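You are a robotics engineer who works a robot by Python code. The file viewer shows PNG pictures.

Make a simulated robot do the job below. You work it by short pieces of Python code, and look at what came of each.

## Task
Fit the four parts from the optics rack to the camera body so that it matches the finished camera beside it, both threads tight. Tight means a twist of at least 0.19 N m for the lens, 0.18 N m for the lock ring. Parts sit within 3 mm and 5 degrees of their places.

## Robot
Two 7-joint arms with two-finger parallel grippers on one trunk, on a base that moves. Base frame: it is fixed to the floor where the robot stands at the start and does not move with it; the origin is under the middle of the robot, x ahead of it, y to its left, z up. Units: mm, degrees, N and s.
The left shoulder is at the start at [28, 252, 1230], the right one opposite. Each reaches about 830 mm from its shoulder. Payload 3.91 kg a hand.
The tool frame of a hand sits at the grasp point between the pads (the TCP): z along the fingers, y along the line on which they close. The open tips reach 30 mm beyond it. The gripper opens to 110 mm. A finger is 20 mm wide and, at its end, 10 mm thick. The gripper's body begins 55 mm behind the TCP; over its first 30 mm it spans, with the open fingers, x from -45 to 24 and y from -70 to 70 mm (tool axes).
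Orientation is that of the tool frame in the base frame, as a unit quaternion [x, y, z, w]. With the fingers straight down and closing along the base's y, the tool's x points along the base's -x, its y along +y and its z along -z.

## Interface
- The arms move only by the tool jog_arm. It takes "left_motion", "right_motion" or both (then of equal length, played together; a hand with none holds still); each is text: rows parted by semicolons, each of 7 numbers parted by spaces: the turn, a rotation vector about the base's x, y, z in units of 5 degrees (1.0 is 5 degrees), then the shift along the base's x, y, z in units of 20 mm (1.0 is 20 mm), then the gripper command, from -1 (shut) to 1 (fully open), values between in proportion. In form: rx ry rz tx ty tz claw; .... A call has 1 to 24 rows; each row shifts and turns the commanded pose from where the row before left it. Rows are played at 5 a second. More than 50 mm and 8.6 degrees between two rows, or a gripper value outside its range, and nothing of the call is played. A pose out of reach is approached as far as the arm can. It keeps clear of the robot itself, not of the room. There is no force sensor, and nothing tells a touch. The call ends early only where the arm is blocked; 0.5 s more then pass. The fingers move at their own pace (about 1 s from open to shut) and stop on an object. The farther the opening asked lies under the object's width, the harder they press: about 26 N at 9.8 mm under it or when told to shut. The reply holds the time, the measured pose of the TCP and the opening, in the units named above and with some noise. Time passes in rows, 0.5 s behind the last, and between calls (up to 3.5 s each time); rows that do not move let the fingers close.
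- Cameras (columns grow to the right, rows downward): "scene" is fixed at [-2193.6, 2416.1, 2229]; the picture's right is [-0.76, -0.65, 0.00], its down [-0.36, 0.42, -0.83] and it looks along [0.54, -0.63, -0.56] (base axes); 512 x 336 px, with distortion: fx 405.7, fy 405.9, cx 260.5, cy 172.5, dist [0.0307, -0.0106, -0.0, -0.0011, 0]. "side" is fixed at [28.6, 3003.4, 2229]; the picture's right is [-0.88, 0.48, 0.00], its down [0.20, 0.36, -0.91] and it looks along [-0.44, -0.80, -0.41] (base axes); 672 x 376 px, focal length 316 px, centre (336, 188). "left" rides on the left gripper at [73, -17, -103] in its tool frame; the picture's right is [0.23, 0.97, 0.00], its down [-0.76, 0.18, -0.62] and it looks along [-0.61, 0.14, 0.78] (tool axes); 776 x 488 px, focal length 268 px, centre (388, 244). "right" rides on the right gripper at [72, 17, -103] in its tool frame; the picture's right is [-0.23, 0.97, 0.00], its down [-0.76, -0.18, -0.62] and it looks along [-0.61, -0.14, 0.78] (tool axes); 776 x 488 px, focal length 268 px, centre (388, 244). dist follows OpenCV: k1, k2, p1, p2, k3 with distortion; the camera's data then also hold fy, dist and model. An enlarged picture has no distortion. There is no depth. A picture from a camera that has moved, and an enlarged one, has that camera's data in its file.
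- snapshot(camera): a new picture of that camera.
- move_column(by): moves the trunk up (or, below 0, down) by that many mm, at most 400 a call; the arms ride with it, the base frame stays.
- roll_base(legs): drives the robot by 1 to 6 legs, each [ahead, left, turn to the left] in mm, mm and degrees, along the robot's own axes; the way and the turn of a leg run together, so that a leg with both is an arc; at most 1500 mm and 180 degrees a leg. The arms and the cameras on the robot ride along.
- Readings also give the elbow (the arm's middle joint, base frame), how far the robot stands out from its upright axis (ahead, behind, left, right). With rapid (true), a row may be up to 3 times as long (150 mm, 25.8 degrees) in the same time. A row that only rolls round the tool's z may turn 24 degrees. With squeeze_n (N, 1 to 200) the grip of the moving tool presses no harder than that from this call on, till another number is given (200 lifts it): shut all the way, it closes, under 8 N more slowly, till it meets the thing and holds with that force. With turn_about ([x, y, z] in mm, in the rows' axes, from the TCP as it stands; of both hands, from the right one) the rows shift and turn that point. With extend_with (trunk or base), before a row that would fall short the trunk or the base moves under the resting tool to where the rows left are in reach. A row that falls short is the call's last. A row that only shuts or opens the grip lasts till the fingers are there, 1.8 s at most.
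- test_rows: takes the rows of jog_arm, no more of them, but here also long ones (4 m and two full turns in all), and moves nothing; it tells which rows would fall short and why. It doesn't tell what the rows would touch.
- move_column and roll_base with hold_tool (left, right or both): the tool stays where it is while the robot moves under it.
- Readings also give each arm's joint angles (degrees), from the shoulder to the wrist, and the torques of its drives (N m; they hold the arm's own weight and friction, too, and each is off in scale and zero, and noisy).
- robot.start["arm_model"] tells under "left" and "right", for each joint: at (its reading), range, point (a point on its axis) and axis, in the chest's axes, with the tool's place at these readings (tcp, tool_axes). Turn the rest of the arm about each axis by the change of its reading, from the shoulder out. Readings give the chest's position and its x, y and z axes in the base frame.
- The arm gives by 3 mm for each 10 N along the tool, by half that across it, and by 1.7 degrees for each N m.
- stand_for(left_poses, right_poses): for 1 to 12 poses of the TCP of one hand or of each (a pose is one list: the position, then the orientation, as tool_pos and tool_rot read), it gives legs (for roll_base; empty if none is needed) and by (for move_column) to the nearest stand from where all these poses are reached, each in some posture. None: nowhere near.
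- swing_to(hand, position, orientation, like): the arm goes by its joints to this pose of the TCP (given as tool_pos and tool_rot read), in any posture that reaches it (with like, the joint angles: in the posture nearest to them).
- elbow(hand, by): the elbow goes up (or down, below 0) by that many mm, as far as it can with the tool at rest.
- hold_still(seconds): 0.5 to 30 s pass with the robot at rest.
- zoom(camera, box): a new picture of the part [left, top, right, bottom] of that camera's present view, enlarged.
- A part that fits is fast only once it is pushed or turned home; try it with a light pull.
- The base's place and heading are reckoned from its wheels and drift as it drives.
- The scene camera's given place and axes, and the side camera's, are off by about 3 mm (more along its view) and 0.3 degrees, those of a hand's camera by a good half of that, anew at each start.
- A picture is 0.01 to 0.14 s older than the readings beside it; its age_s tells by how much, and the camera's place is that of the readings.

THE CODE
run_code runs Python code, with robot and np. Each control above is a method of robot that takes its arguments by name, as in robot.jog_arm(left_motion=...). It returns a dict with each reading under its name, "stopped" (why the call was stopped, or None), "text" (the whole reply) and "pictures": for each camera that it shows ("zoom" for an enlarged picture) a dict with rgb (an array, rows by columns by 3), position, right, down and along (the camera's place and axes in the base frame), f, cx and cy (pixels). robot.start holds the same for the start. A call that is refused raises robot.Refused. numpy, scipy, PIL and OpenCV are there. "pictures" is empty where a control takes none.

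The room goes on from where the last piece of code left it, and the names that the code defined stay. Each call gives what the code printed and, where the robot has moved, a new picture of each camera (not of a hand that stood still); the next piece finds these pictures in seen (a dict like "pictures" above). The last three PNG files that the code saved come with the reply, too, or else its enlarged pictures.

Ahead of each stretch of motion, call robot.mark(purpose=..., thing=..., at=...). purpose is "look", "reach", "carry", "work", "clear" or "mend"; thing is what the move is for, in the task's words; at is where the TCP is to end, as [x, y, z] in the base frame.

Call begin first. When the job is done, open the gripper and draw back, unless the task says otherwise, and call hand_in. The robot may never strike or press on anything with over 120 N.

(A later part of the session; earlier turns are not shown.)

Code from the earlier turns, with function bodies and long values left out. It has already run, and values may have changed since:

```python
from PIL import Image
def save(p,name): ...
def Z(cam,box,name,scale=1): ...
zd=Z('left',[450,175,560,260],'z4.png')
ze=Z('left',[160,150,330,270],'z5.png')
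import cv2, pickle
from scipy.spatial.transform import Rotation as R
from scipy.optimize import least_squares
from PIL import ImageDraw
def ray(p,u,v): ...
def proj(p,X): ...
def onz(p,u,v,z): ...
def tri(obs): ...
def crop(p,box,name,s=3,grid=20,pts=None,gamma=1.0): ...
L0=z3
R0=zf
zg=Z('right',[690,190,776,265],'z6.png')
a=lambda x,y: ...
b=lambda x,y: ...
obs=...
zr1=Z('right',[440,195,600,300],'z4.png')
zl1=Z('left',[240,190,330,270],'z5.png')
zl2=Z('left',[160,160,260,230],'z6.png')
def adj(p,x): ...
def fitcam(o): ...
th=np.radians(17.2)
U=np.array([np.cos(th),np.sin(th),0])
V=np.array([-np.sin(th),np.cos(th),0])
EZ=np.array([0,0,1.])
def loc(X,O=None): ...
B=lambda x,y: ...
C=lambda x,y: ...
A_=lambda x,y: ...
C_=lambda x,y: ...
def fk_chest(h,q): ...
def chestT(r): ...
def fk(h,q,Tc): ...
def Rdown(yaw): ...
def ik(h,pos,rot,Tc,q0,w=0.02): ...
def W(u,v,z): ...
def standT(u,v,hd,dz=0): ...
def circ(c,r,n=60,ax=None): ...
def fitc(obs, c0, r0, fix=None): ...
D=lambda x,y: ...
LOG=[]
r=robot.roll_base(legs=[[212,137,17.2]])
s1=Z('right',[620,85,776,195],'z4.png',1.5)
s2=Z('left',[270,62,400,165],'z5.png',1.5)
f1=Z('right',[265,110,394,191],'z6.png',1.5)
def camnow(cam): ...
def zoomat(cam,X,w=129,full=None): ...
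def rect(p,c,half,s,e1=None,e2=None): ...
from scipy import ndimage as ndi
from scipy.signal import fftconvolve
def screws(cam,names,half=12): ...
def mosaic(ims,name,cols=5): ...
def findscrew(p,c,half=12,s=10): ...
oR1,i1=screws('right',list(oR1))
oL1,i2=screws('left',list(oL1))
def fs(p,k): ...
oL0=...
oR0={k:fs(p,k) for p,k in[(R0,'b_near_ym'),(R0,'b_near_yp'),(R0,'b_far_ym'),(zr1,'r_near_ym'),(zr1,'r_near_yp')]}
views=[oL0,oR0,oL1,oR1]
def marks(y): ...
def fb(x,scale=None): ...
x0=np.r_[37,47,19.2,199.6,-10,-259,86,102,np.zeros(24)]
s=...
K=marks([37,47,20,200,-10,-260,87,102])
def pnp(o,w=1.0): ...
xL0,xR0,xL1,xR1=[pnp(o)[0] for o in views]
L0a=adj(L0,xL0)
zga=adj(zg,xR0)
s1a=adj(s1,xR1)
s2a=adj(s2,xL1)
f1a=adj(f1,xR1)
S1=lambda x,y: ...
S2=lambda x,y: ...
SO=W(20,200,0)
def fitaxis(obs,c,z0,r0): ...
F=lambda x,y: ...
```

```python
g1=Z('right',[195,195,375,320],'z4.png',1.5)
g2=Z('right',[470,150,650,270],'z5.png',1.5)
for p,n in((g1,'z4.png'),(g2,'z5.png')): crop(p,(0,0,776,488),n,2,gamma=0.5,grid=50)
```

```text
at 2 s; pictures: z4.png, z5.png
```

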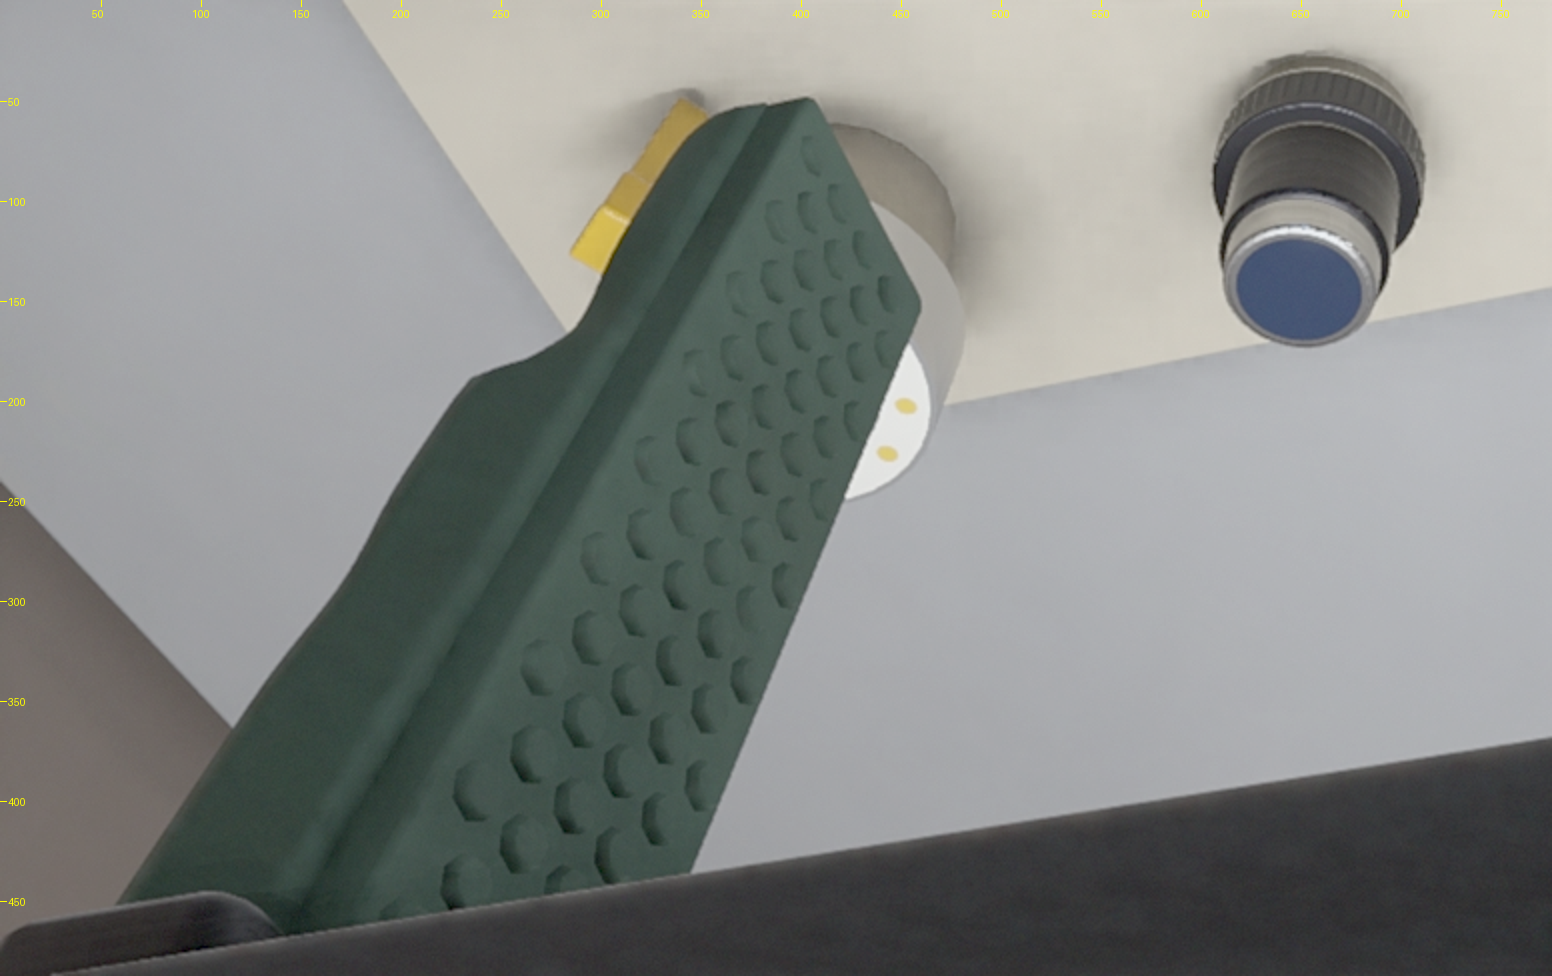

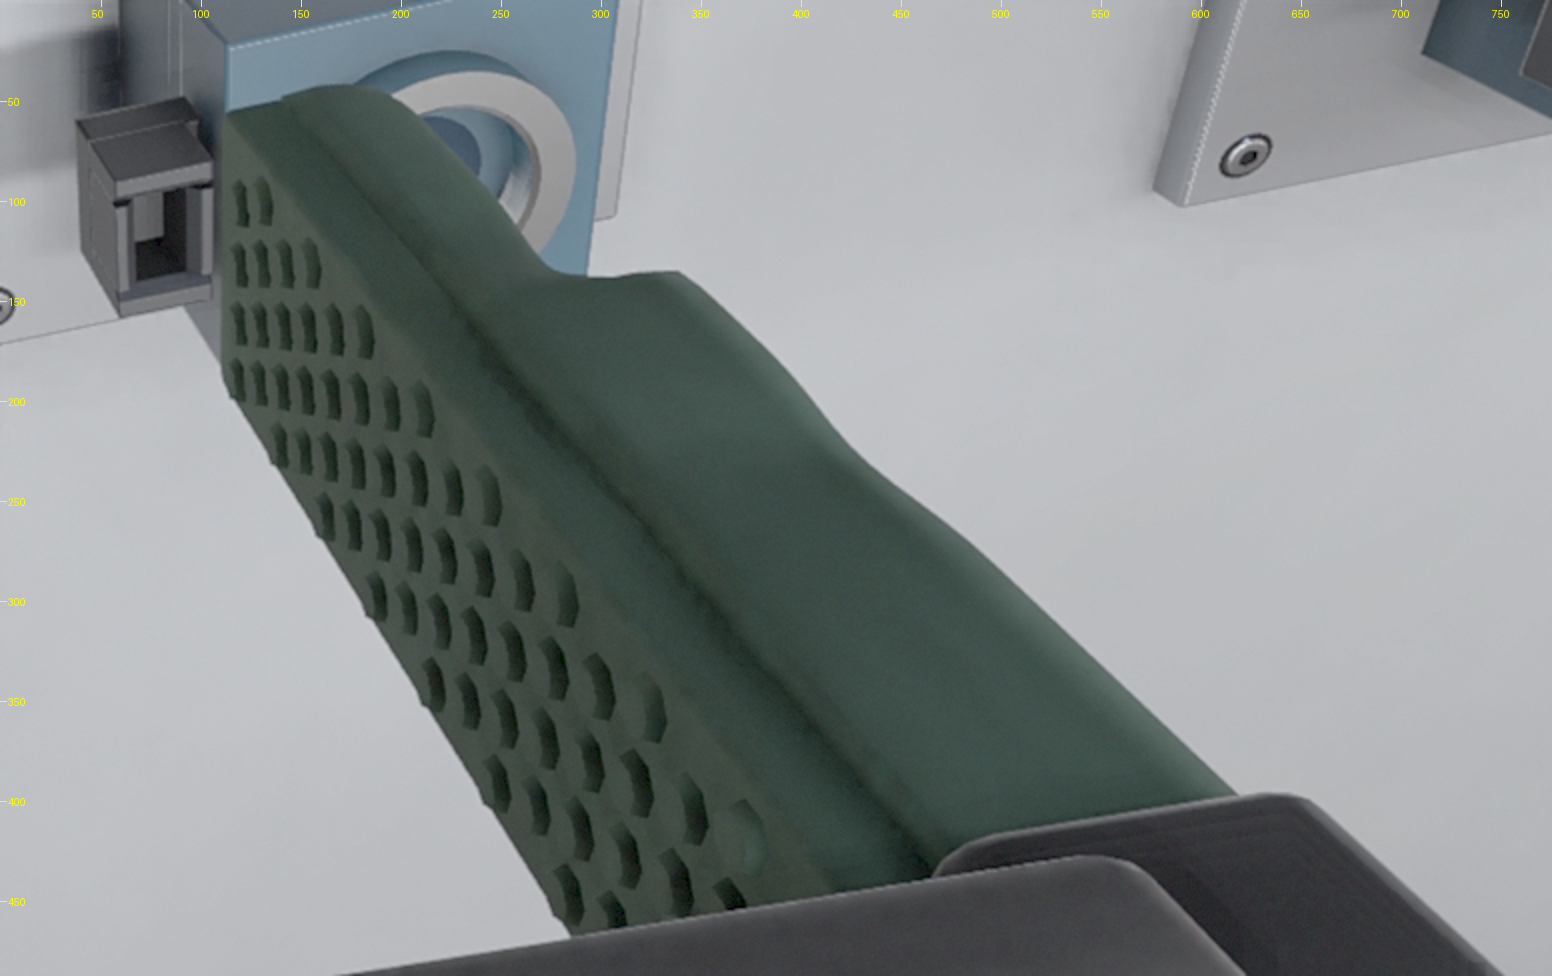

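```python
def camR(p): return np.array([p['right'],p['down'],p['along']]).T
def orth(M):
    u,s_,vt=np.linalg.svd(M);return u@vt
Rct0=orth(np.array([[-0.228,0.9736,0],[-0.7618,-0.178,-0.6228],[-0.6062,-0.1426,0.7824]]).T)
HE={'R':Rct0,'t':np.array([72.3,17,-103.])}
def intool(p,he=None):
    he=he or HE
    q=dict(p);q['right'],q['down'],q['along']=he['R'].T;q['position']=he['t'];return q
def onplane(p,u,v,ax,val):
    o,d=ray(p,u,v);return o+d*(val-o[ax])/d[ax]
for p,u,v,y in[(g1,812,96,-55),(g1,922,303,-55),(g2,222,113,55),(g2,222,380,55)]:
    print(onplane(intool(p),u/2,v/2,1,y),onplane(intool(p),u/2,v/2,2,30))
for p,u,v,y in[(g1,690,872,-55),(g1,820,560,-55),(g2,572,935,55),(g2,400,660,55)]:
    print('edge',onplane(intool(p),u/2,v/2,1,y))
def toolof(p,he=None):
    he=he or HE
    Rt=orth(camR(p))@he['R'].T;return np.array(p['position'])-Rt@he['t'],R.from_matrix(Rt)
def ypr(rot):
    # tilt about U, tilt about V, yaw from U
    Rtab=R.from_euler('z',th)
    m=(Rtab.inv()*rot*R.from_quat([0,1,0,0]).inv())
    yaw=np.degrees(np.arctan2(m.as_matrix()[1,0],m.as_matrix()[0,0]))
    z=m.as_matrix()[:,2]
    return np.array([np.degrees(-z[1]),np.degrees(z[0]),yaw])
for nm,p in(('given',g1),('pnp',adj(g1,xR1))):
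    t,q=toolof(p);print(nm,loc(t),ypr(q))
print('read',loc(r['right_tool_pos']),ypr(R.from_quat(r['right_tool_rot'])))
for nm,p in(('given',zg),('pnp',adj(zg,xR0))):
    t,q=toolof(p);print(nm,loc(t),ypr(q))
print('read',loc(robot.start['right_tool_pos']),ypr(R.from_quat(robot.start['right_tool_rot'])))
t=robot.test_rows(right_motion='0 0 1.4 1.2 -3.5 -7 0');print(t)
```

```text
[  8.86 -55.    28.5 ] [  8.14 -55.82  30.  ]
[-10.19 -55.    28.45] [-11.16 -55.85  30.  ]
[10.64 55.   24.84] [ 8.15 56.53 30.  ]
[-7.73 55.   24.43] [-11.23  56.66  30.  ]
edge [-10.51 -55.   -26.29]
edge [-10.61 -55.    -0.15]
edge [ -7.42  55.   -29.  ]
edge [-7.4  55.   -7.31]
given [ -81.71 -126.83  237.36] [-0.07  0.05 -0.09]
pnp [ -80.98 -127.06  236.48] [ 0.07  0.03 -0.22]
read [ -79.52 -127.7   237.9 ] [ 0.02  0.11 -0.29]
given [-370.84 -343.43  238.22] [ -0.08   0.03 -17.18]
pnp [-372.33 -343.46  236.92] [  0.1   -0.05 -17.35]
read [-369.86 -344.33  237.9 ] [  0.03   0.11 -17.09]
{'stopped': None, 'text': 'every row is in reach', 'every row is in reach': '', 'pictures': {}}
at 2 s; pictures: scene, side
```

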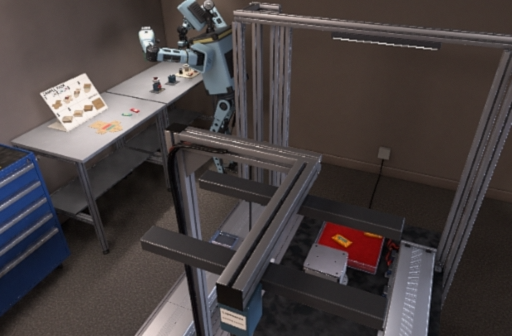

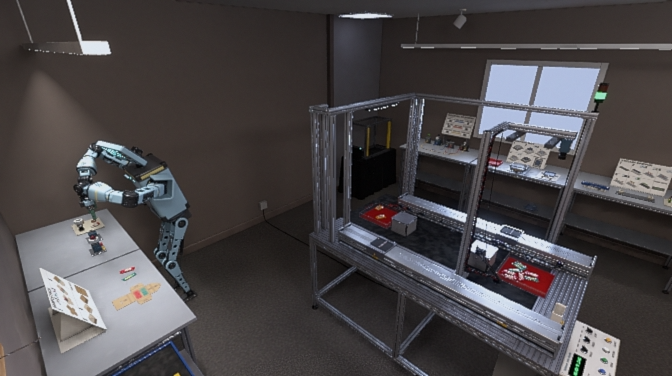

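```python
HE={'R':Rct0,'t':np.array([72.6,16.3,-104.3])}
Rtab=R.from_euler('z',th)
def Rt(yaw,tu=0,tv=0): return Rtab*R.from_rotvec(np.radians([tu,tv,0]))*R.from_euler('z',yaw,degrees=True)*R.from_quat([0,1,0,0])
t0,q0=toolof(adj(g1,xR1));print(loc(t0),ypr(q0))
# CMD: the commanded pose, held in the table frame (u,v,z,yaw,tilt u,tilt v), and the opening
CMD={'p':loc(t0),'yaw':-0.2,'tu':0.0,'tv':0.0,'w':110.}
def claw(w): return float(np.clip(w/55-1,-1,1))
def mkrows(states,cur=None):
    cur=dict(cur or CMD);rows=[]
    for s_ in states:
        n=dict(cur);n.update(s_);n['p']=np.array(n['p'],float)
        d=n['p']-cur['p'];d=d[0]*U+d[1]*V+d[2]*EZ
        rv=np.degrees((Rt(n['yaw'],n['tu'],n['tv'])*Rt(cur['yaw'],cur['tu'],cur['tv']).inv()).as_rotvec())
        rows.append(' '.join(f'{x:.5f}' for x in np.r_[rv/5,d/20,claw(n['w'])]));cur=n
    return '; '.join(rows),cur
def play(states,test=True,**kw):
    global CMD,r
    txt,cur=mkrows(states)
    if test:
        t=robot.test_rows(right_motion=txt)['text']
        if 'every row is in reach' not in t: print('TEST:',t);return None
    r=robot.jog_arm(right_motion=txt,**kw);LOG.append(r);CMD=cur
    print('stopped',r['stopped'],'t',r['t'],'read',loc(r['right_tool_pos']),ypr(R.from_quat(r['right_tool_rot'])),'w',r['right_gripper_width'],'cmd',CMD['p'],round(CMD['yaw'],2))
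    print('  q',r['right_joint angles'],'tq',r['right_joint torques'])
    return r
def ease(n):
    t=np.arange(1,n+1)/n;return 0.5*t+0.5*(3*t**2-2*t**3)
def bez(pts,n,yaw=None,w=None,yspan=(0,1),wspan=(0,1),cur=None,**o):
    cur=cur or CMD
    pts=np.array([cur['p']]+[np.array(p,float) for p in pts])
    tt=np.linspace(0,1,400);Pq=np.repeat(pts[None],400,0)
    while Pq.shape[1]>1: Pq=Pq[:,:-1]*(1-tt)[:,None,None]+Pq[:,1:]*tt[:,None,None]
    Pq=Pq[:,0];L=np.r_[0,np.cumsum(np.linalg.norm(np.diff(Pq,axis=0),axis=1))]+tt*1e-9
    out=[]
    for e in ease(n):
        s_={'p':np.array([np.interp(e*L[-1],L,Pq[:,i]) for i in range(3)])}
        f=np.clip((e-yspan[0])/(yspan[1]-yspan[0]),0,1)
        if yaw is not None: s_['yaw']=cur['yaw']+(yaw-cur['yaw'])*f
        for k,v in o.items(): s_[k]=cur[k]+(v-cur[k])*f
        if w is not None: s_['w']=cur['w']+(w-cur['w'])*np.clip((e-wspan[0])/(wspan[1]-wspan[0]),0,1)
        out.append(s_)
    return out
def dirv(deg): return np.array([np.cos(np.radians(deg)),np.sin(np.radians(deg)),0])
gF=np.array([-74.56,-208.54,37])-5*dirv(6.9)
robot.mark(purpose='reach',thing='filter slide',at=list(W(*gF)))
play(bez([gF+[0,0,100],gF+[0,0,33]],9,yaw=6.9,w=52))
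```

```text
[ -80.67 -126.36  235.18] [ 0.07  0.03 -0.22]
stopped None t 4.5 read [ -78.76 -211.15   72.5 ] [0.03 0.34 6.7 ] w 52.2 cmd [ -79.52 -209.14   70.  ] 6.9
  q [116.4, 44.5, -123.7, 114.5, -92.2, 63.7, -119.1] tq [15.66, -1.19, 6.42, 0.47, 0.04, -0.27, 0.04]
at 4 s; pictures: scene, right, side
```

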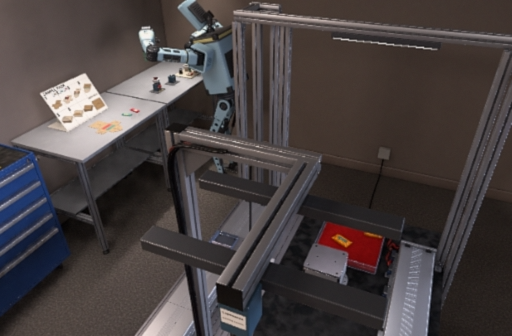

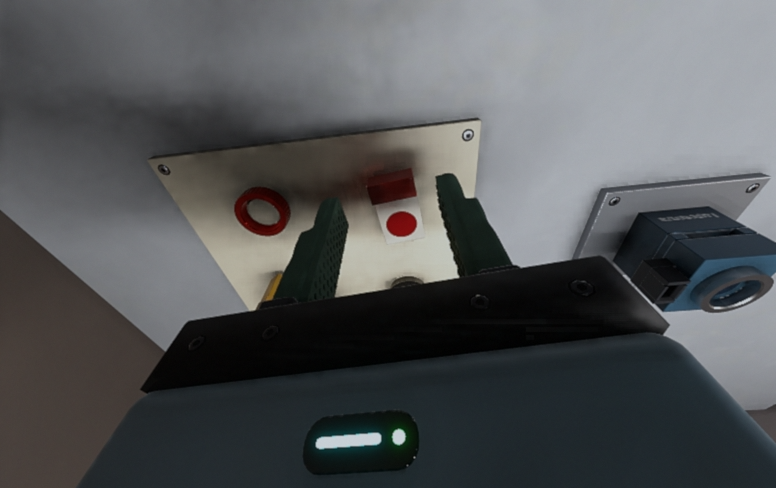

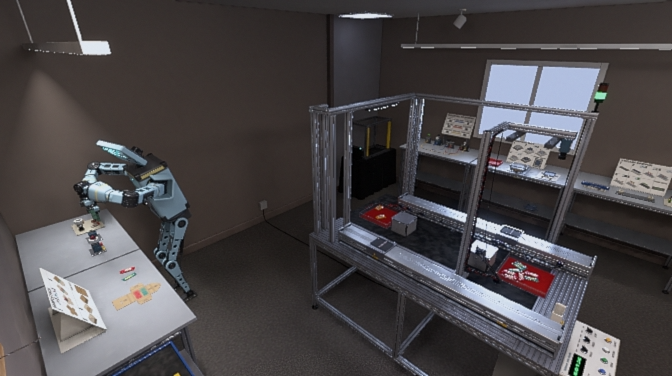

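```python
VIEWS=[]
def locate(names=None,cam='right',thr=0.55,show=True,half=8.5,verbose=False):
    full=camnow(cam);o={};ims=[]
    for k in (names or K):
        u,v=proj(full,K[k])[0]
        dep=(K[k]-full['position'])@full['along']
        if dep<30 or not(10<u<766 and 10<v<480): continue
        if cam=='right' and 130<u<690 and v>(325-(u-190)*0.165): continue
        if cam=='right' and v>385: continue
        p=zoomat(cam,K[k],full=full);uv,X,sc,im=findscrew(p,K[k],half)
        if verbose: print(k,round(sc,2),loc(X)-loc(K[k]))
        if sc<thr: continue
        o[k]=({a:b for a,b in p.items() if a!='rgb'},uv[0],uv[1]);ims.append(im)
    x,e=pnp(o)
    if show and ims: mosaic(ims,'m.png',8)
    t,q=toolof(adj(full,x));t1,q1=toolof(full)
    print(len(o),list(o),'res',round(e,2),'corr',x[:3]*57.3,x[3:])
    if cam=='right':
        print('  tool',loc(t),ypr(q),' minus cmd',loc(t)-CMD['p'],ypr(q)-[CMD['tu'],CMD['tv'],(CMD['yaw']+180)%360-180])
        VIEWS.append(dict(o=o,x=x,t=loc(t),ypr=ypr(q),cmd=dict(CMD),r=r))
    return x
x2=locate(verbose=True)
f2=adj(Z('right',[320,160,470,255],'z4.png'),x2);crop(f2,(0,0,776,488),'z4.png',2,gamma=0.6,grid=50)
k2=adj(Z('right',[200,170,329,251],'z5.png'),x2);crop(k2,(0,0,776,488),'z5.png',2,gamma=0.6,grid=50)
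```

```text
b_near_ym 1.29 [0.82 1.65 0.  ]
r_near_ym 1.44 [ 0.67 -1.47  0.  ]
b_near_yp 1.03 [0.66 2.43 0.  ]
r_near_yp 1.03 [0.38 0.49 0.  ]
4 ['b_near_ym', 'r_near_ym', 'b_near_yp', 'r_near_yp'] res 0.08 corr [-0.01  0.15 -0.07] [ 0.54  0.02 -1.46]
  tool [ -79.46 -209.97   70.22] [0.15 0.31 6.78]  minus cmd [ 0.06 -0.83  0.22] [ 0.15  0.31 -0.12]
at 4 s; pictures: m.png, z4.png, z5.png
```

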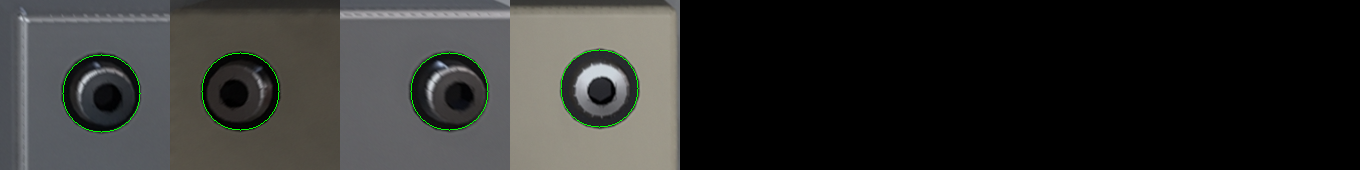

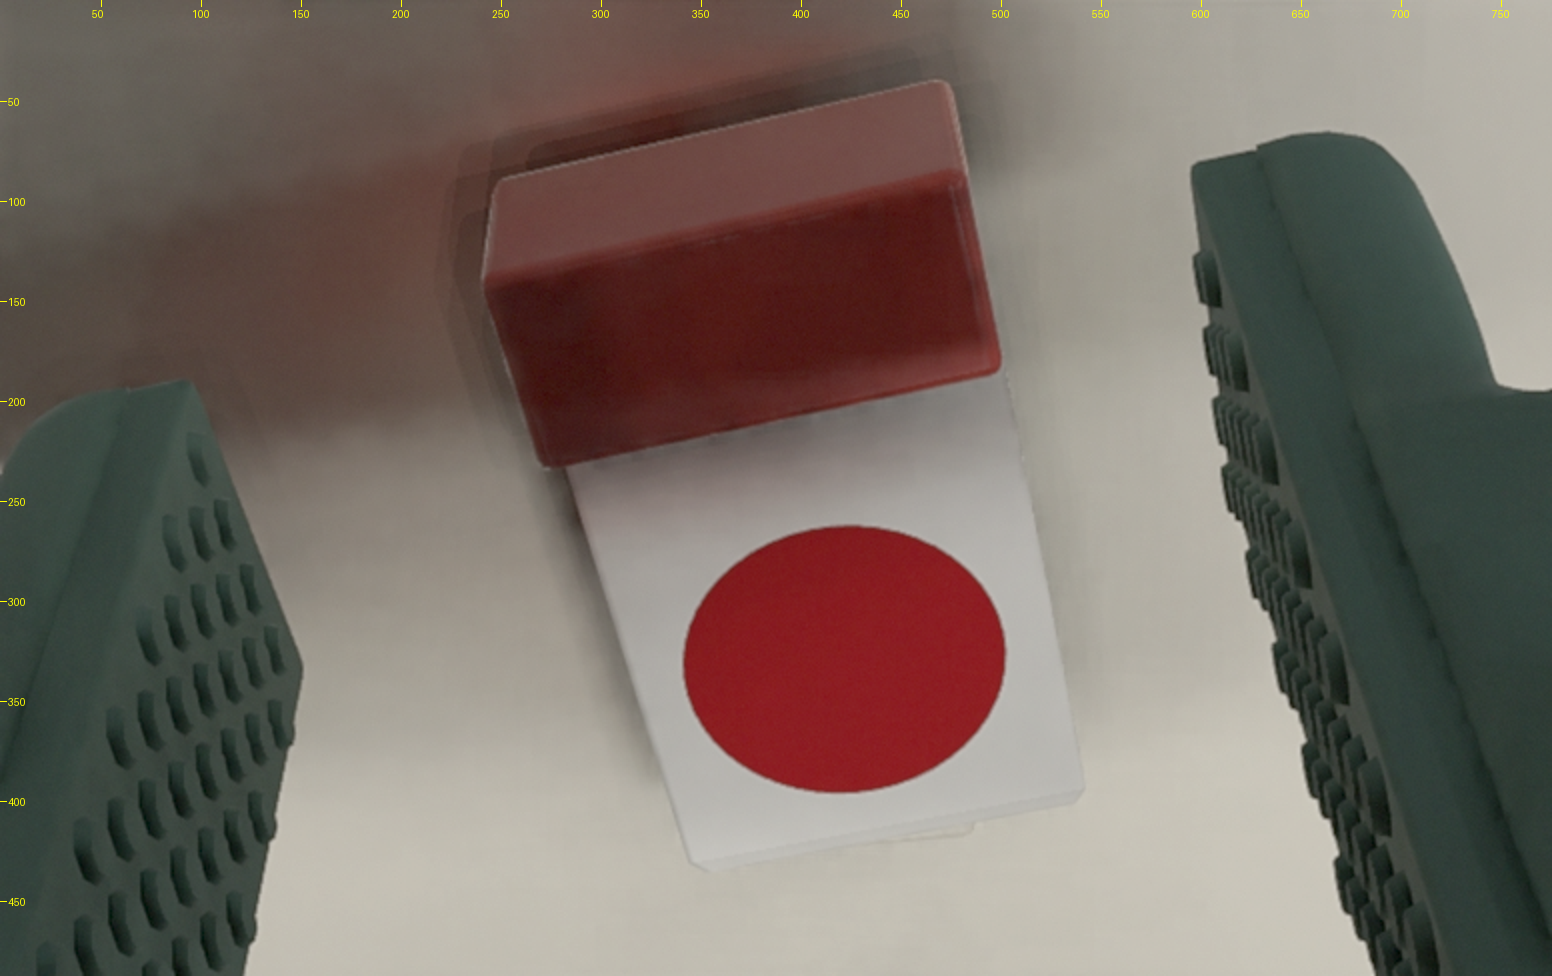

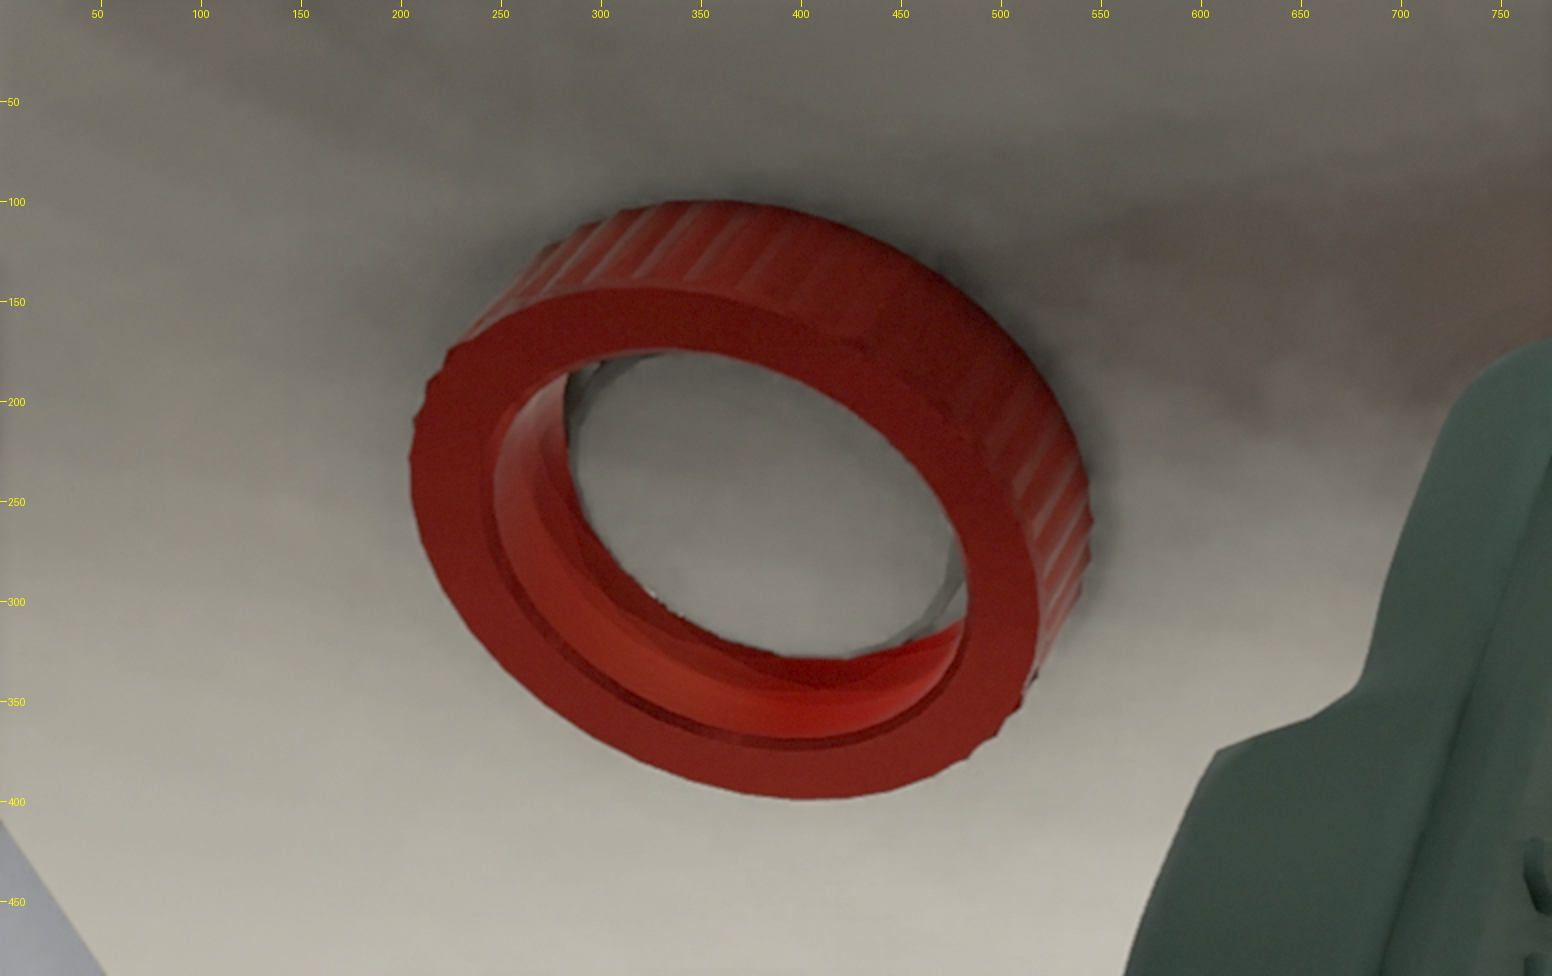

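```python
def edgepts(p,X3,closed=True,search=8,chan=None,sign=0,minG=2.0,keep=None,sig=1.0):
    # strongest edge along the normals of the projected curve
    img=np.asarray(p['rgb']).astype(np.float32)
    img=np.sqrt(img/255)*255
    pp=proj(p,X3);t=(np.roll(pp,-1,0)-np.roll(pp,1,0)) if closed else np.gradient(pp,axis=0)
    t/=np.linalg.norm(t,axis=1)[:,None];nrm=np.c_[t[:,1],-t[:,0]]
    ss=np.arange(-search-3,search+3.01,0.25);out=[]
    for i in range(len(pp)):
        if keep is not None and not keep(i,pp[i]): continue
        Q=pp[i]+ss[:,None,None]*nrm[i]+np.arange(-2,3)[None,:,None]*t[i]-0.5
        if Q.min()<0 or Q[...,0].max()>img.shape[1]-1 or Q[...,1].max()>img.shape[0]-1: continue
        pr=cv2.remap(img,Q[...,0].astype(np.float32),Q[...,1].astype(np.float32),cv2.INTER_LINEAR).mean(1)
        pr=pr**2/255
        g=ndi.gaussian_filter1d(pr,4*sig,axis=0,order=1)*4
        m=np.linalg.norm(g,axis=1) if chan is None else (np.abs(g@chan) if sign==0 else sign*(g@chan))
        m=m[12:-12];j=m.argmax()
        if m[j]<minG or j in(0,len(m)-1): continue
        d=0.5*(m[j-1]-m[j+1])/(m[j-1]-2*m[j]+m[j+1])
        q=pp[i]+(ss[12+j]+0.25*d)*nrm[i];out.append((p,q[0],q[1]))
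    return out
def cdist(obs,c,rad,n=EZ):
    # distance (mm, in the circle's plane) of the edge rays from the circle
    out=[]
    for p,u,v in obs:
        o,d=ray(p,u,v);X=o+d*((c-o)@n)/(d@n);out.append(np.linalg.norm(X-c)-rad)
    return np.array(out)
def fitcirc(obs,l0,r0,fix=()):
    y0=np.r_[l0,r0].astype(float);free=[i for i in range(4) if i not in fix]
    def f(x):
        y=y0.copy();y[free]=x;return cdist(obs,W(*y[:3]),y[3])
    s=least_squares(f,y0[free],loss='cauchy',f_scale=0.08);y=y0.copy();y[free]=s.x
    return y,round(float(np.median(np.abs(s.fun))),3),len(obs)
def overlay(p,name,curves=(),pts=(),s=2,gamma=0.6,box=None):
    a_=(np.asarray(p['rgb'])/255.)**gamma*255
    im=Image.fromarray(a_.astype(np.uint8));im=im.resize((im.width*s,im.height*s),Image.BICUBIC);d=ImageDraw.Draw(im)
    for cv in curves:
        for u,v in proj(p,cv)*s: d.point((u,v),fill=(0,255,0));d.point((u+1,v),fill=(0,255,0))
    for q in pts:
        u,v=q[-2]*s,q[-1]*s;d.ellipse([u-1.5,v-1.5,u+1.5,v+1.5],fill=(255,0,255))
    if box: im=im.crop([b_*s for b_ in box])
    im.save(name)
c0=W(-44,-205,13)
c0=onz(f2,422,329,880.3);print(loc(c0))
e1=edgepts(f2,circ(c0,10.7),search=14);e2=edgepts(f1a,circ(c0,10.7),search=10)
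print('disc',fitcirc(e1+e2,loc(c0),10.7))
G=lambda x,y:(f2,x/2,y/2)
FP={}
for k,o in {'tip_yp':[F(772,535),G(1085,788)],'tip_ym':[F(584,602),G(690,862)],'tip2_yp':[F(771,545),G(1077,802)],'tip2_ym':[F(596,610),G(709,871)],'h_top_n_ym':[F(374,265),G(481,277)],'h_top_f_yp':[F(628,286),G(1002,370)],'h_top_f_ym':[F(427,364),G(543,470)],'h_bot_n_yp':[F(597,151),G(948,78)],'h_bot_n_ym':[F(400,229),G(497,179)]}.items():
    X,e=tri(o);FP[k]=loc(X);print(k,loc(X),np.round(e,2))
for p,u,v,y in[(f2,191,379,-26.1),(f2,303,667,-26.1),(f2,1190,164,26.1)]:
    print(onplane(intool(p),u/2,v/2,1,y),onplane(intool(p),u/2,v/2,2,29.3))
Kk=lambda x,y:(k2,x/2,y/2)
print('ring top out',fitcirc([Kk(409,458),Kk(640,288),Kk(820,800),Kk(1038,620),Kk(500,650),Kk(650,757),Kk(930,777),Kk(450,350)],[-60,-303,10],18,fix=(2,)))
print('ring bot out',fitcirc([Kk(710,199),Kk(850,230),Kk(1000,335),Kk(1070,440),Kk(1092,520),Kk(620,212)],[-60,-303,0],18,fix=(2,)))
```

```text
[ -43.46 -204.7    13.  ]
disc (array([ -42.87, -204.73,   12.95,   11.4 ]), 0.011, 120)
tip_yp [ -29.82 -188.06   12.68] [0.01 0.01]
tip_ym [ -26.54 -217.53   12.99] [0.1 0.1]
tip2_yp [ -28.38 -188.69   12.46] [0.05 0.05]
tip2_ym [ -24.78 -216.41   12.19] [0.06 0.06]
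h_top_n_ym [ -79.3  -224.24   21.22] [0.05 0.05]
h_top_f_yp [ -69.56 -193.21   21.77] [0.14 0.14]
h_top_f_ym [ -66.22 -222.34   22.33] [0.04 0.04]
h_bot_n_yp [ -83.01 -194.77    7.91] [0.08 0.08]
h_bot_n_ym [ -79.58 -223.94    7.59] [0.17 0.17]
[ 10.19 -26.1   25.08] [  8.15 -27.48  29.3 ]
[ -8.52 -26.1   24.9 ] [-11.28 -27.54  29.3 ]
[13.   26.1  19.34] [ 8.19 26.89 29.3 ]
ring top out (array([ -59.62, -304.85,   10.  ,   17.92]), 0.183, 8)
ring bot out (array([ -60.04, -305.3 ,    0.  ,   18.07]), 0.054, 6)
at 4 s; pictures: none, as the robot has not moved
```

```python
HE={'R':Rct0,'t':np.array([73.2,16.4,-102.5])}
def sync(x,full=None,rot=True):
    # take the seen pose as the commanded one (hand in free air)
    t,q=toolof(adj(full or camnow('right'),x));a_=ypr(q)
    CMD['p']=loc(t)
    if rot:
        CMD['tu'],CMD['tv']=a_[0],a_[1];CMD['yaw']+=((a_[2]-CMD['yaw']+180)%360-180)
    print('CMD',CMD)
sync(x2)
gF=np.array([-67.9,-207.8,37])-12*dirv(6.9)
robot.mark(purpose='reach',thing='filter slide',at=list(W(*gF)))
st=bez([gF+[0,0,15],gF],4,yaw=6.9,w=44,tu=0,tv=0)+[{},{'w':0}]
play(st)
x3=locate(['b_near_ym','r_near_ym','b_near_yp','r_near_yp'],show=False)
f3=adj(Z('right',[310,175,470,285],'z4.png'),x3);crop(f3,(0,0,776,488),'z4.png',2,gamma=0.6,grid=50)
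```

```text
CMD {'p': array([ -78.84, -210.  ,   72.02]), 'yaw': np.float64(6.777207415117141), 'tu': np.float64(0.14745579645335347), 'tv': np.float64(0.30692551875226454), 'w': np.float64(52.0)}
stopped None t 6.3 read [ -79.94 -210.89   38.1 ] [-0.26 -0.32  7.17] w 28.5 cmd [ -79.81 -209.24   37.  ] 6.9
  q [112.1, 43.1, -125.0, 112.8, -96.9, 60.6, -117.5] tq [16.27, 0.04, 6.41, 1.0, 0.06, -0.2, 0.0]
3 ['b_near_ym', 'r_near_ym', 'r_near_yp'] res 0.0 corr [ 0.06  0.05 -0.11] [-0.35 -1.12 -0.44]
  tool [ -80.29 -209.     36.92] [-0.05 -0.27  7.09]  minus cmd [-0.48  0.24 -0.08] [-0.05 -0.27  0.19]
at 6 s; pictures: scene, right, side, z4.png
```

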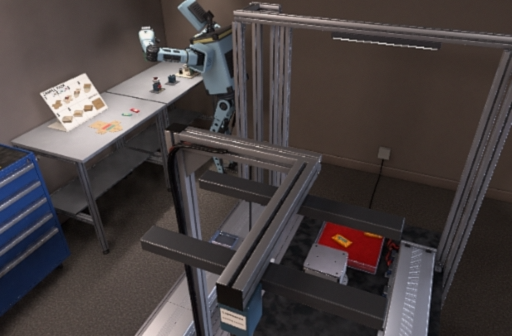

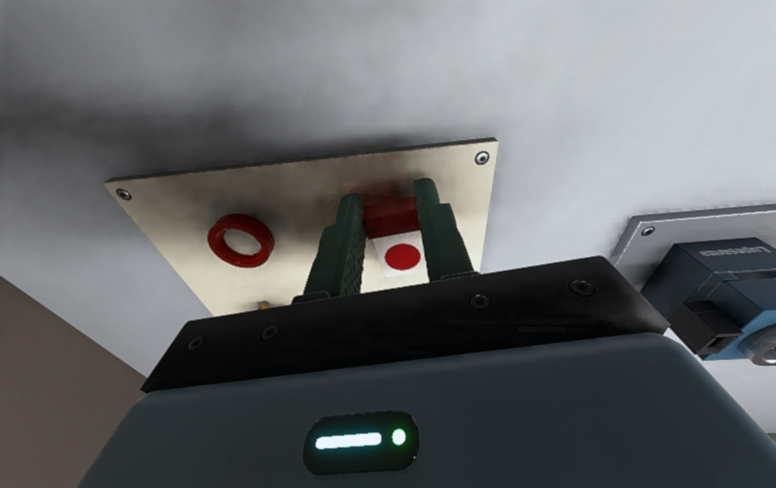

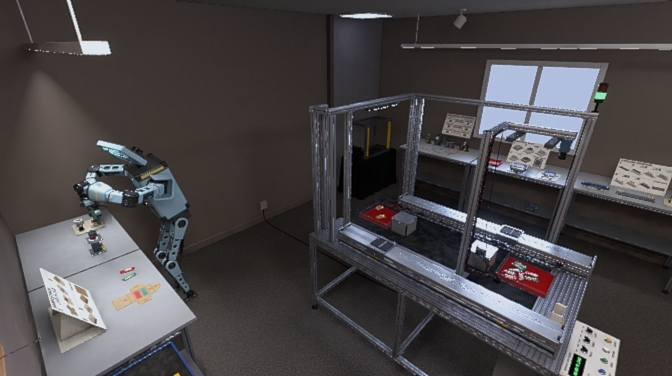

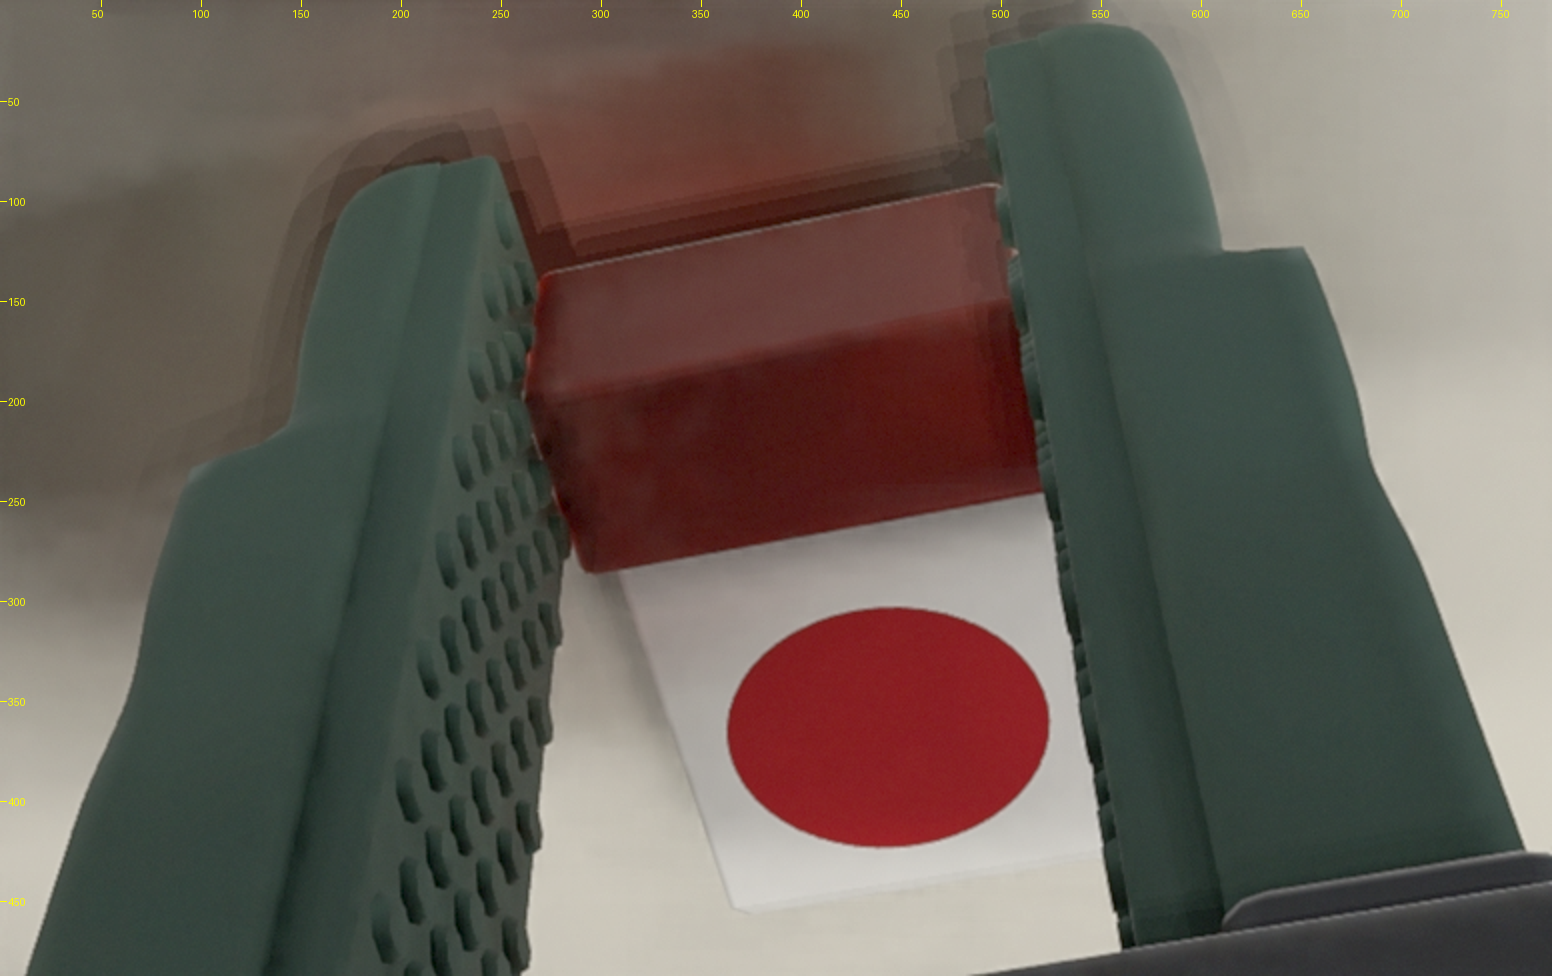

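```python
def fitdisc(p,l0,rad,search=12,tilt=True,keep=None):
    e=edgepts(p,circ(W(*l0),rad,90),search=search,keep=keep)
    def f(y):
        n=R.from_rotvec(np.radians(y[3])*U+np.radians(y[4])*V).apply(EZ)
        return np.r_[cdist(e,W(*y[:3]),rad,n),y[3:]*(0.002 if tilt else 10)]
    s=least_squares(f,np.r_[l0,0,0],loss='cauchy',f_scale=0.05);return s.x,round(float(np.median(np.abs(s.fun))),3),len(e)
print(fitdisc(f3,[-42.87,-204.73,12.95],11.4));print(fitdisc(f3,[-42.87,-204.73,12.95],11.4,tilt=False))
for xy in[(733,907),(618,571)]: print(loc(onz(f3,xy[0]/2,xy[1]/2,867.3+12.95)))
robot.mark(purpose='carry',thing='filter slide',at=list(W(-37.7,0.3,57.4)))
play(bez([[-81,-209,75],[-100,-170,75],[-105,-10,58],[-84,0.2,57.4]],11,yaw=0,yspan=(0.1,0.8)))
x4=locate(verbose=True)
f4=adj(Z('right',[310,175,500,305],'z4.png'),x4);crop(f4,(0,0,776,488),'z4.png',2,gamma=0.6,grid=50)
```

```text
(array([ -43.01, -204.53,   13.2 ,    0.03,    0.18]), 0.006, 90)
(array([ -42.86, -204.53,   13.02,    0.  ,    0.  ]), 0.008, 90)
[ -26.47 -217.44   12.95]
[ -59.17 -221.49   12.95]
stopped None t 8.9 read [-85.66   0.24  58.3 ] [-0.3  -0.42 -0.06] w 28.5 cmd [-84.    0.2  57.4] 0.0
  q [108.8, 11.4, -114.6, 99.9, -90.4, 66.1, -92.4] tq [18.24, 1.41, 7.15, 0.8, -0.04, -0.24, 0.02]
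b_near_ym 0.05 [-0.6   3.36  0.  ]
s_near_ym 1.23 [0.98 1.92 0.  ]
b_near_yp 1.25 [0.96 0.93 0.  ]
r_near_yp 1.18 [ 0.56 -1.63  0.  ]
r_far_ym 0.0 [3.45 2.05 0.  ]
s_far_yp 0.12 [-1.55  3.45  0.  ]
3 ['s_near_ym', 'b_near_yp', 'r_near_yp'] res 0.02 corr [ 0.09  0.01 -0.03] [ 0.49 -0.7  -1.77]
  tool [-84.7    1.57  57.44] [-0.09 -0.3   0.05]  minus cmd [-0.7   1.37  0.04] [-0.09 -0.3   0.05]
at 9 s; pictures: scene, right, side, m.png, z4.png
```

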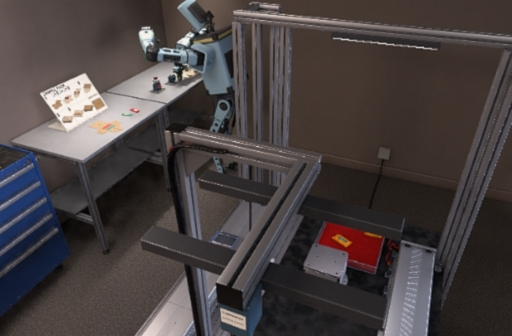

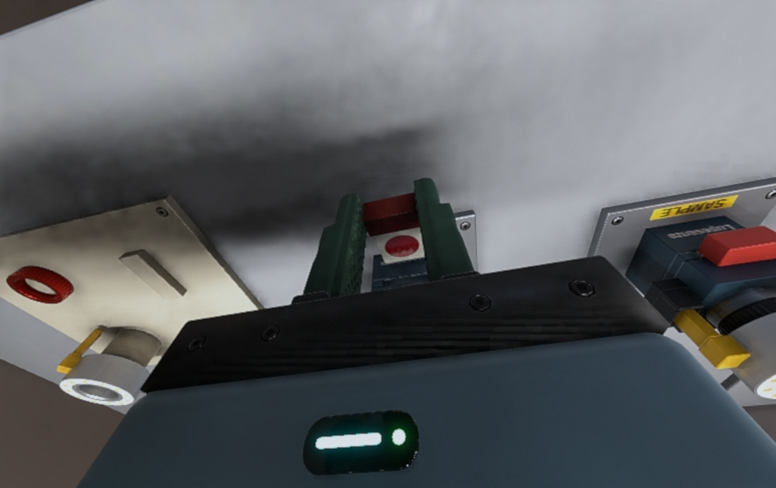

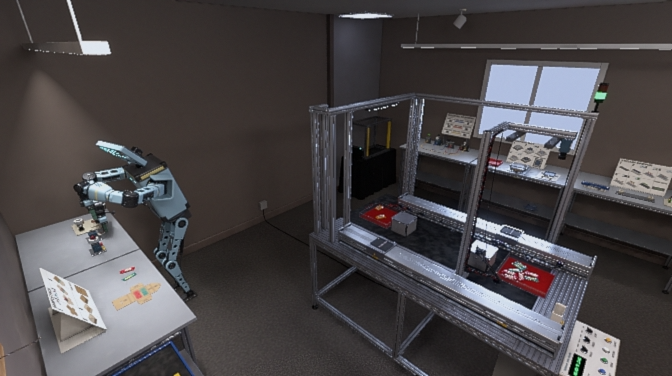

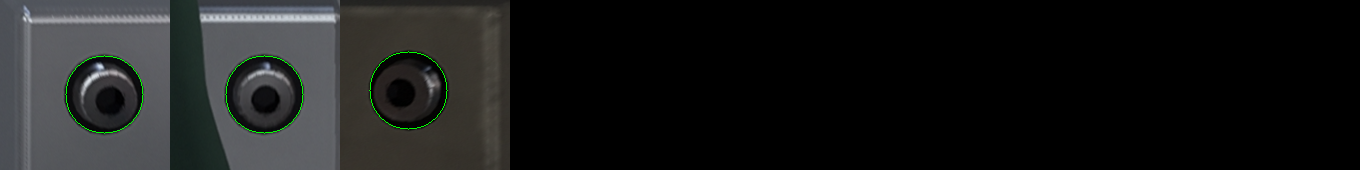

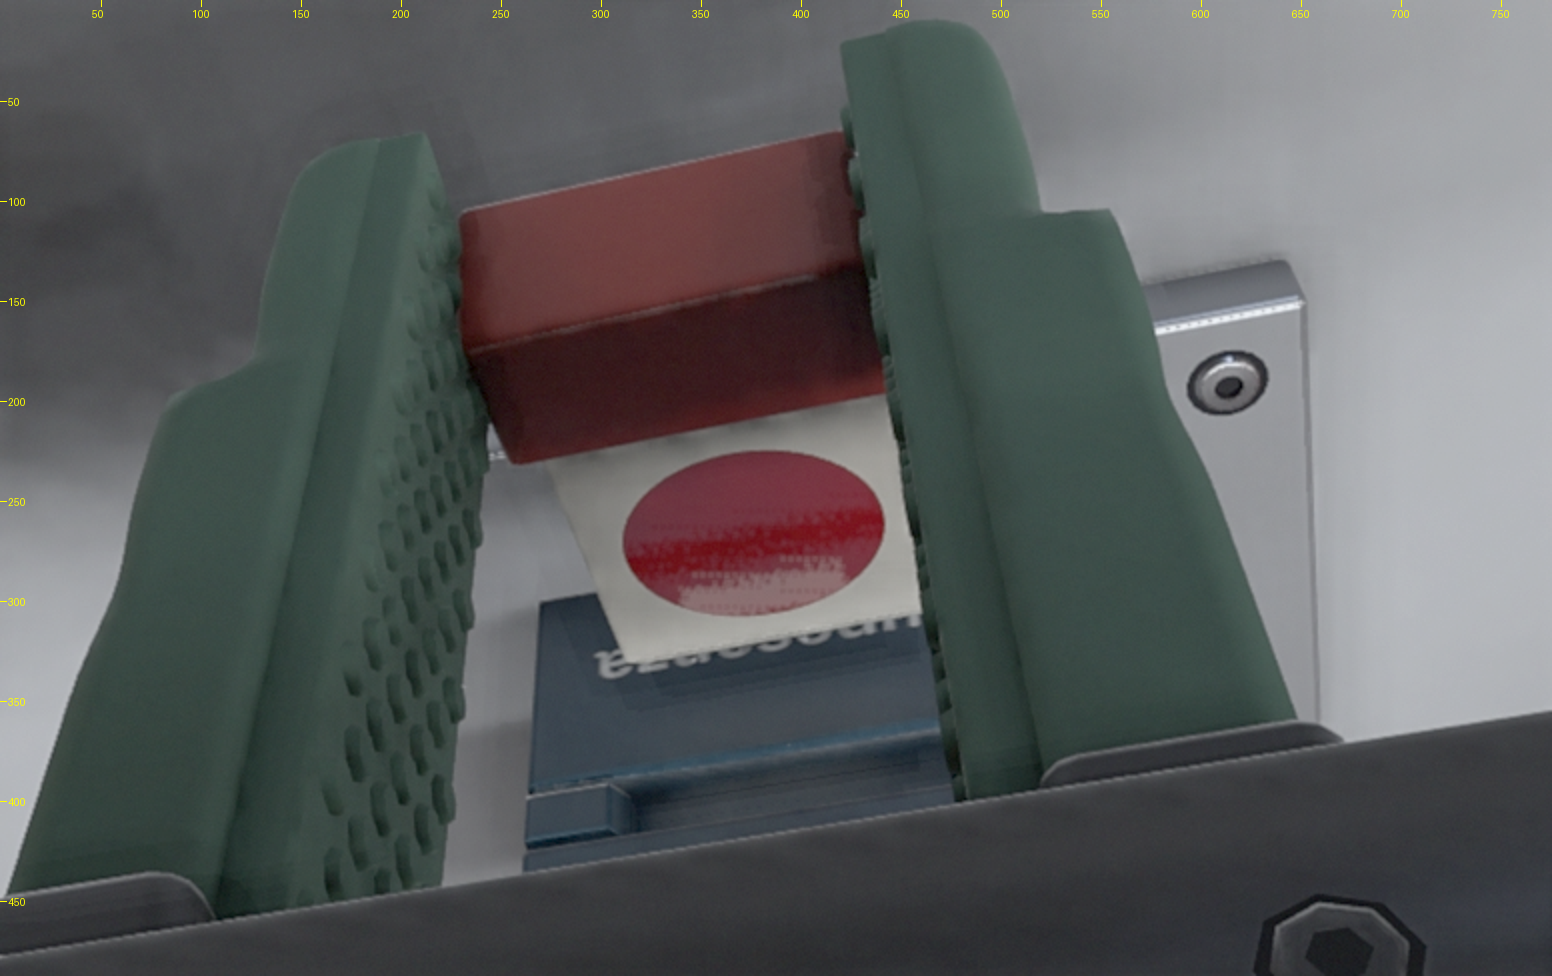

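```python
def fitdisc2(p,e,l0,rad,t0=(0,0)):
    def f(y):
        n=R.from_rotvec(np.radians(y[3])*U+np.radians(y[4])*V).apply(EZ)
        return cdist(e,W(*y[:3]),rad,n)
    s=least_squares(f,np.r_[l0,t0],loss='cauchy',f_scale=0.05);return s.x,round(float(np.median(np.abs(s.fun))),3),len(e)
H4=lambda x,y:(f4,x/2,y/2)
y,_,_=fitdisc2(f4,[H4(622,545),H4(885,522),H4(770,451),H4(740,616),H4(660,478),H4(850,473),H4(850,583),H4(655,596)],[-50,1,26],11.4,(0,14));print(y)
def discpts(y,rad=11.4):
    q=R.from_rotvec(np.radians(y[3])*U+np.radians(y[4])*V);return circ(W(*y[:3]),rad,90,(q.apply(U),q.apply(V)))
e=edgepts(f4,discpts(y),search=5);y4=fitdisc2(f4,e,y[:3],11.4,y[3:]);print(y4)
sa=Z('scene',[158,66,188,88],'z5.png',2);sb=Z('side',[76,220,116,246],'z6.png',2)
```

```text
[-50.4    1.71  26.88   0.69  12.88]
(array([-48.21,   1.64,  24.25,  -0.41,  11.83]), 0.013, 90)
at 9 s; pictures: z5.png, z6.png
```

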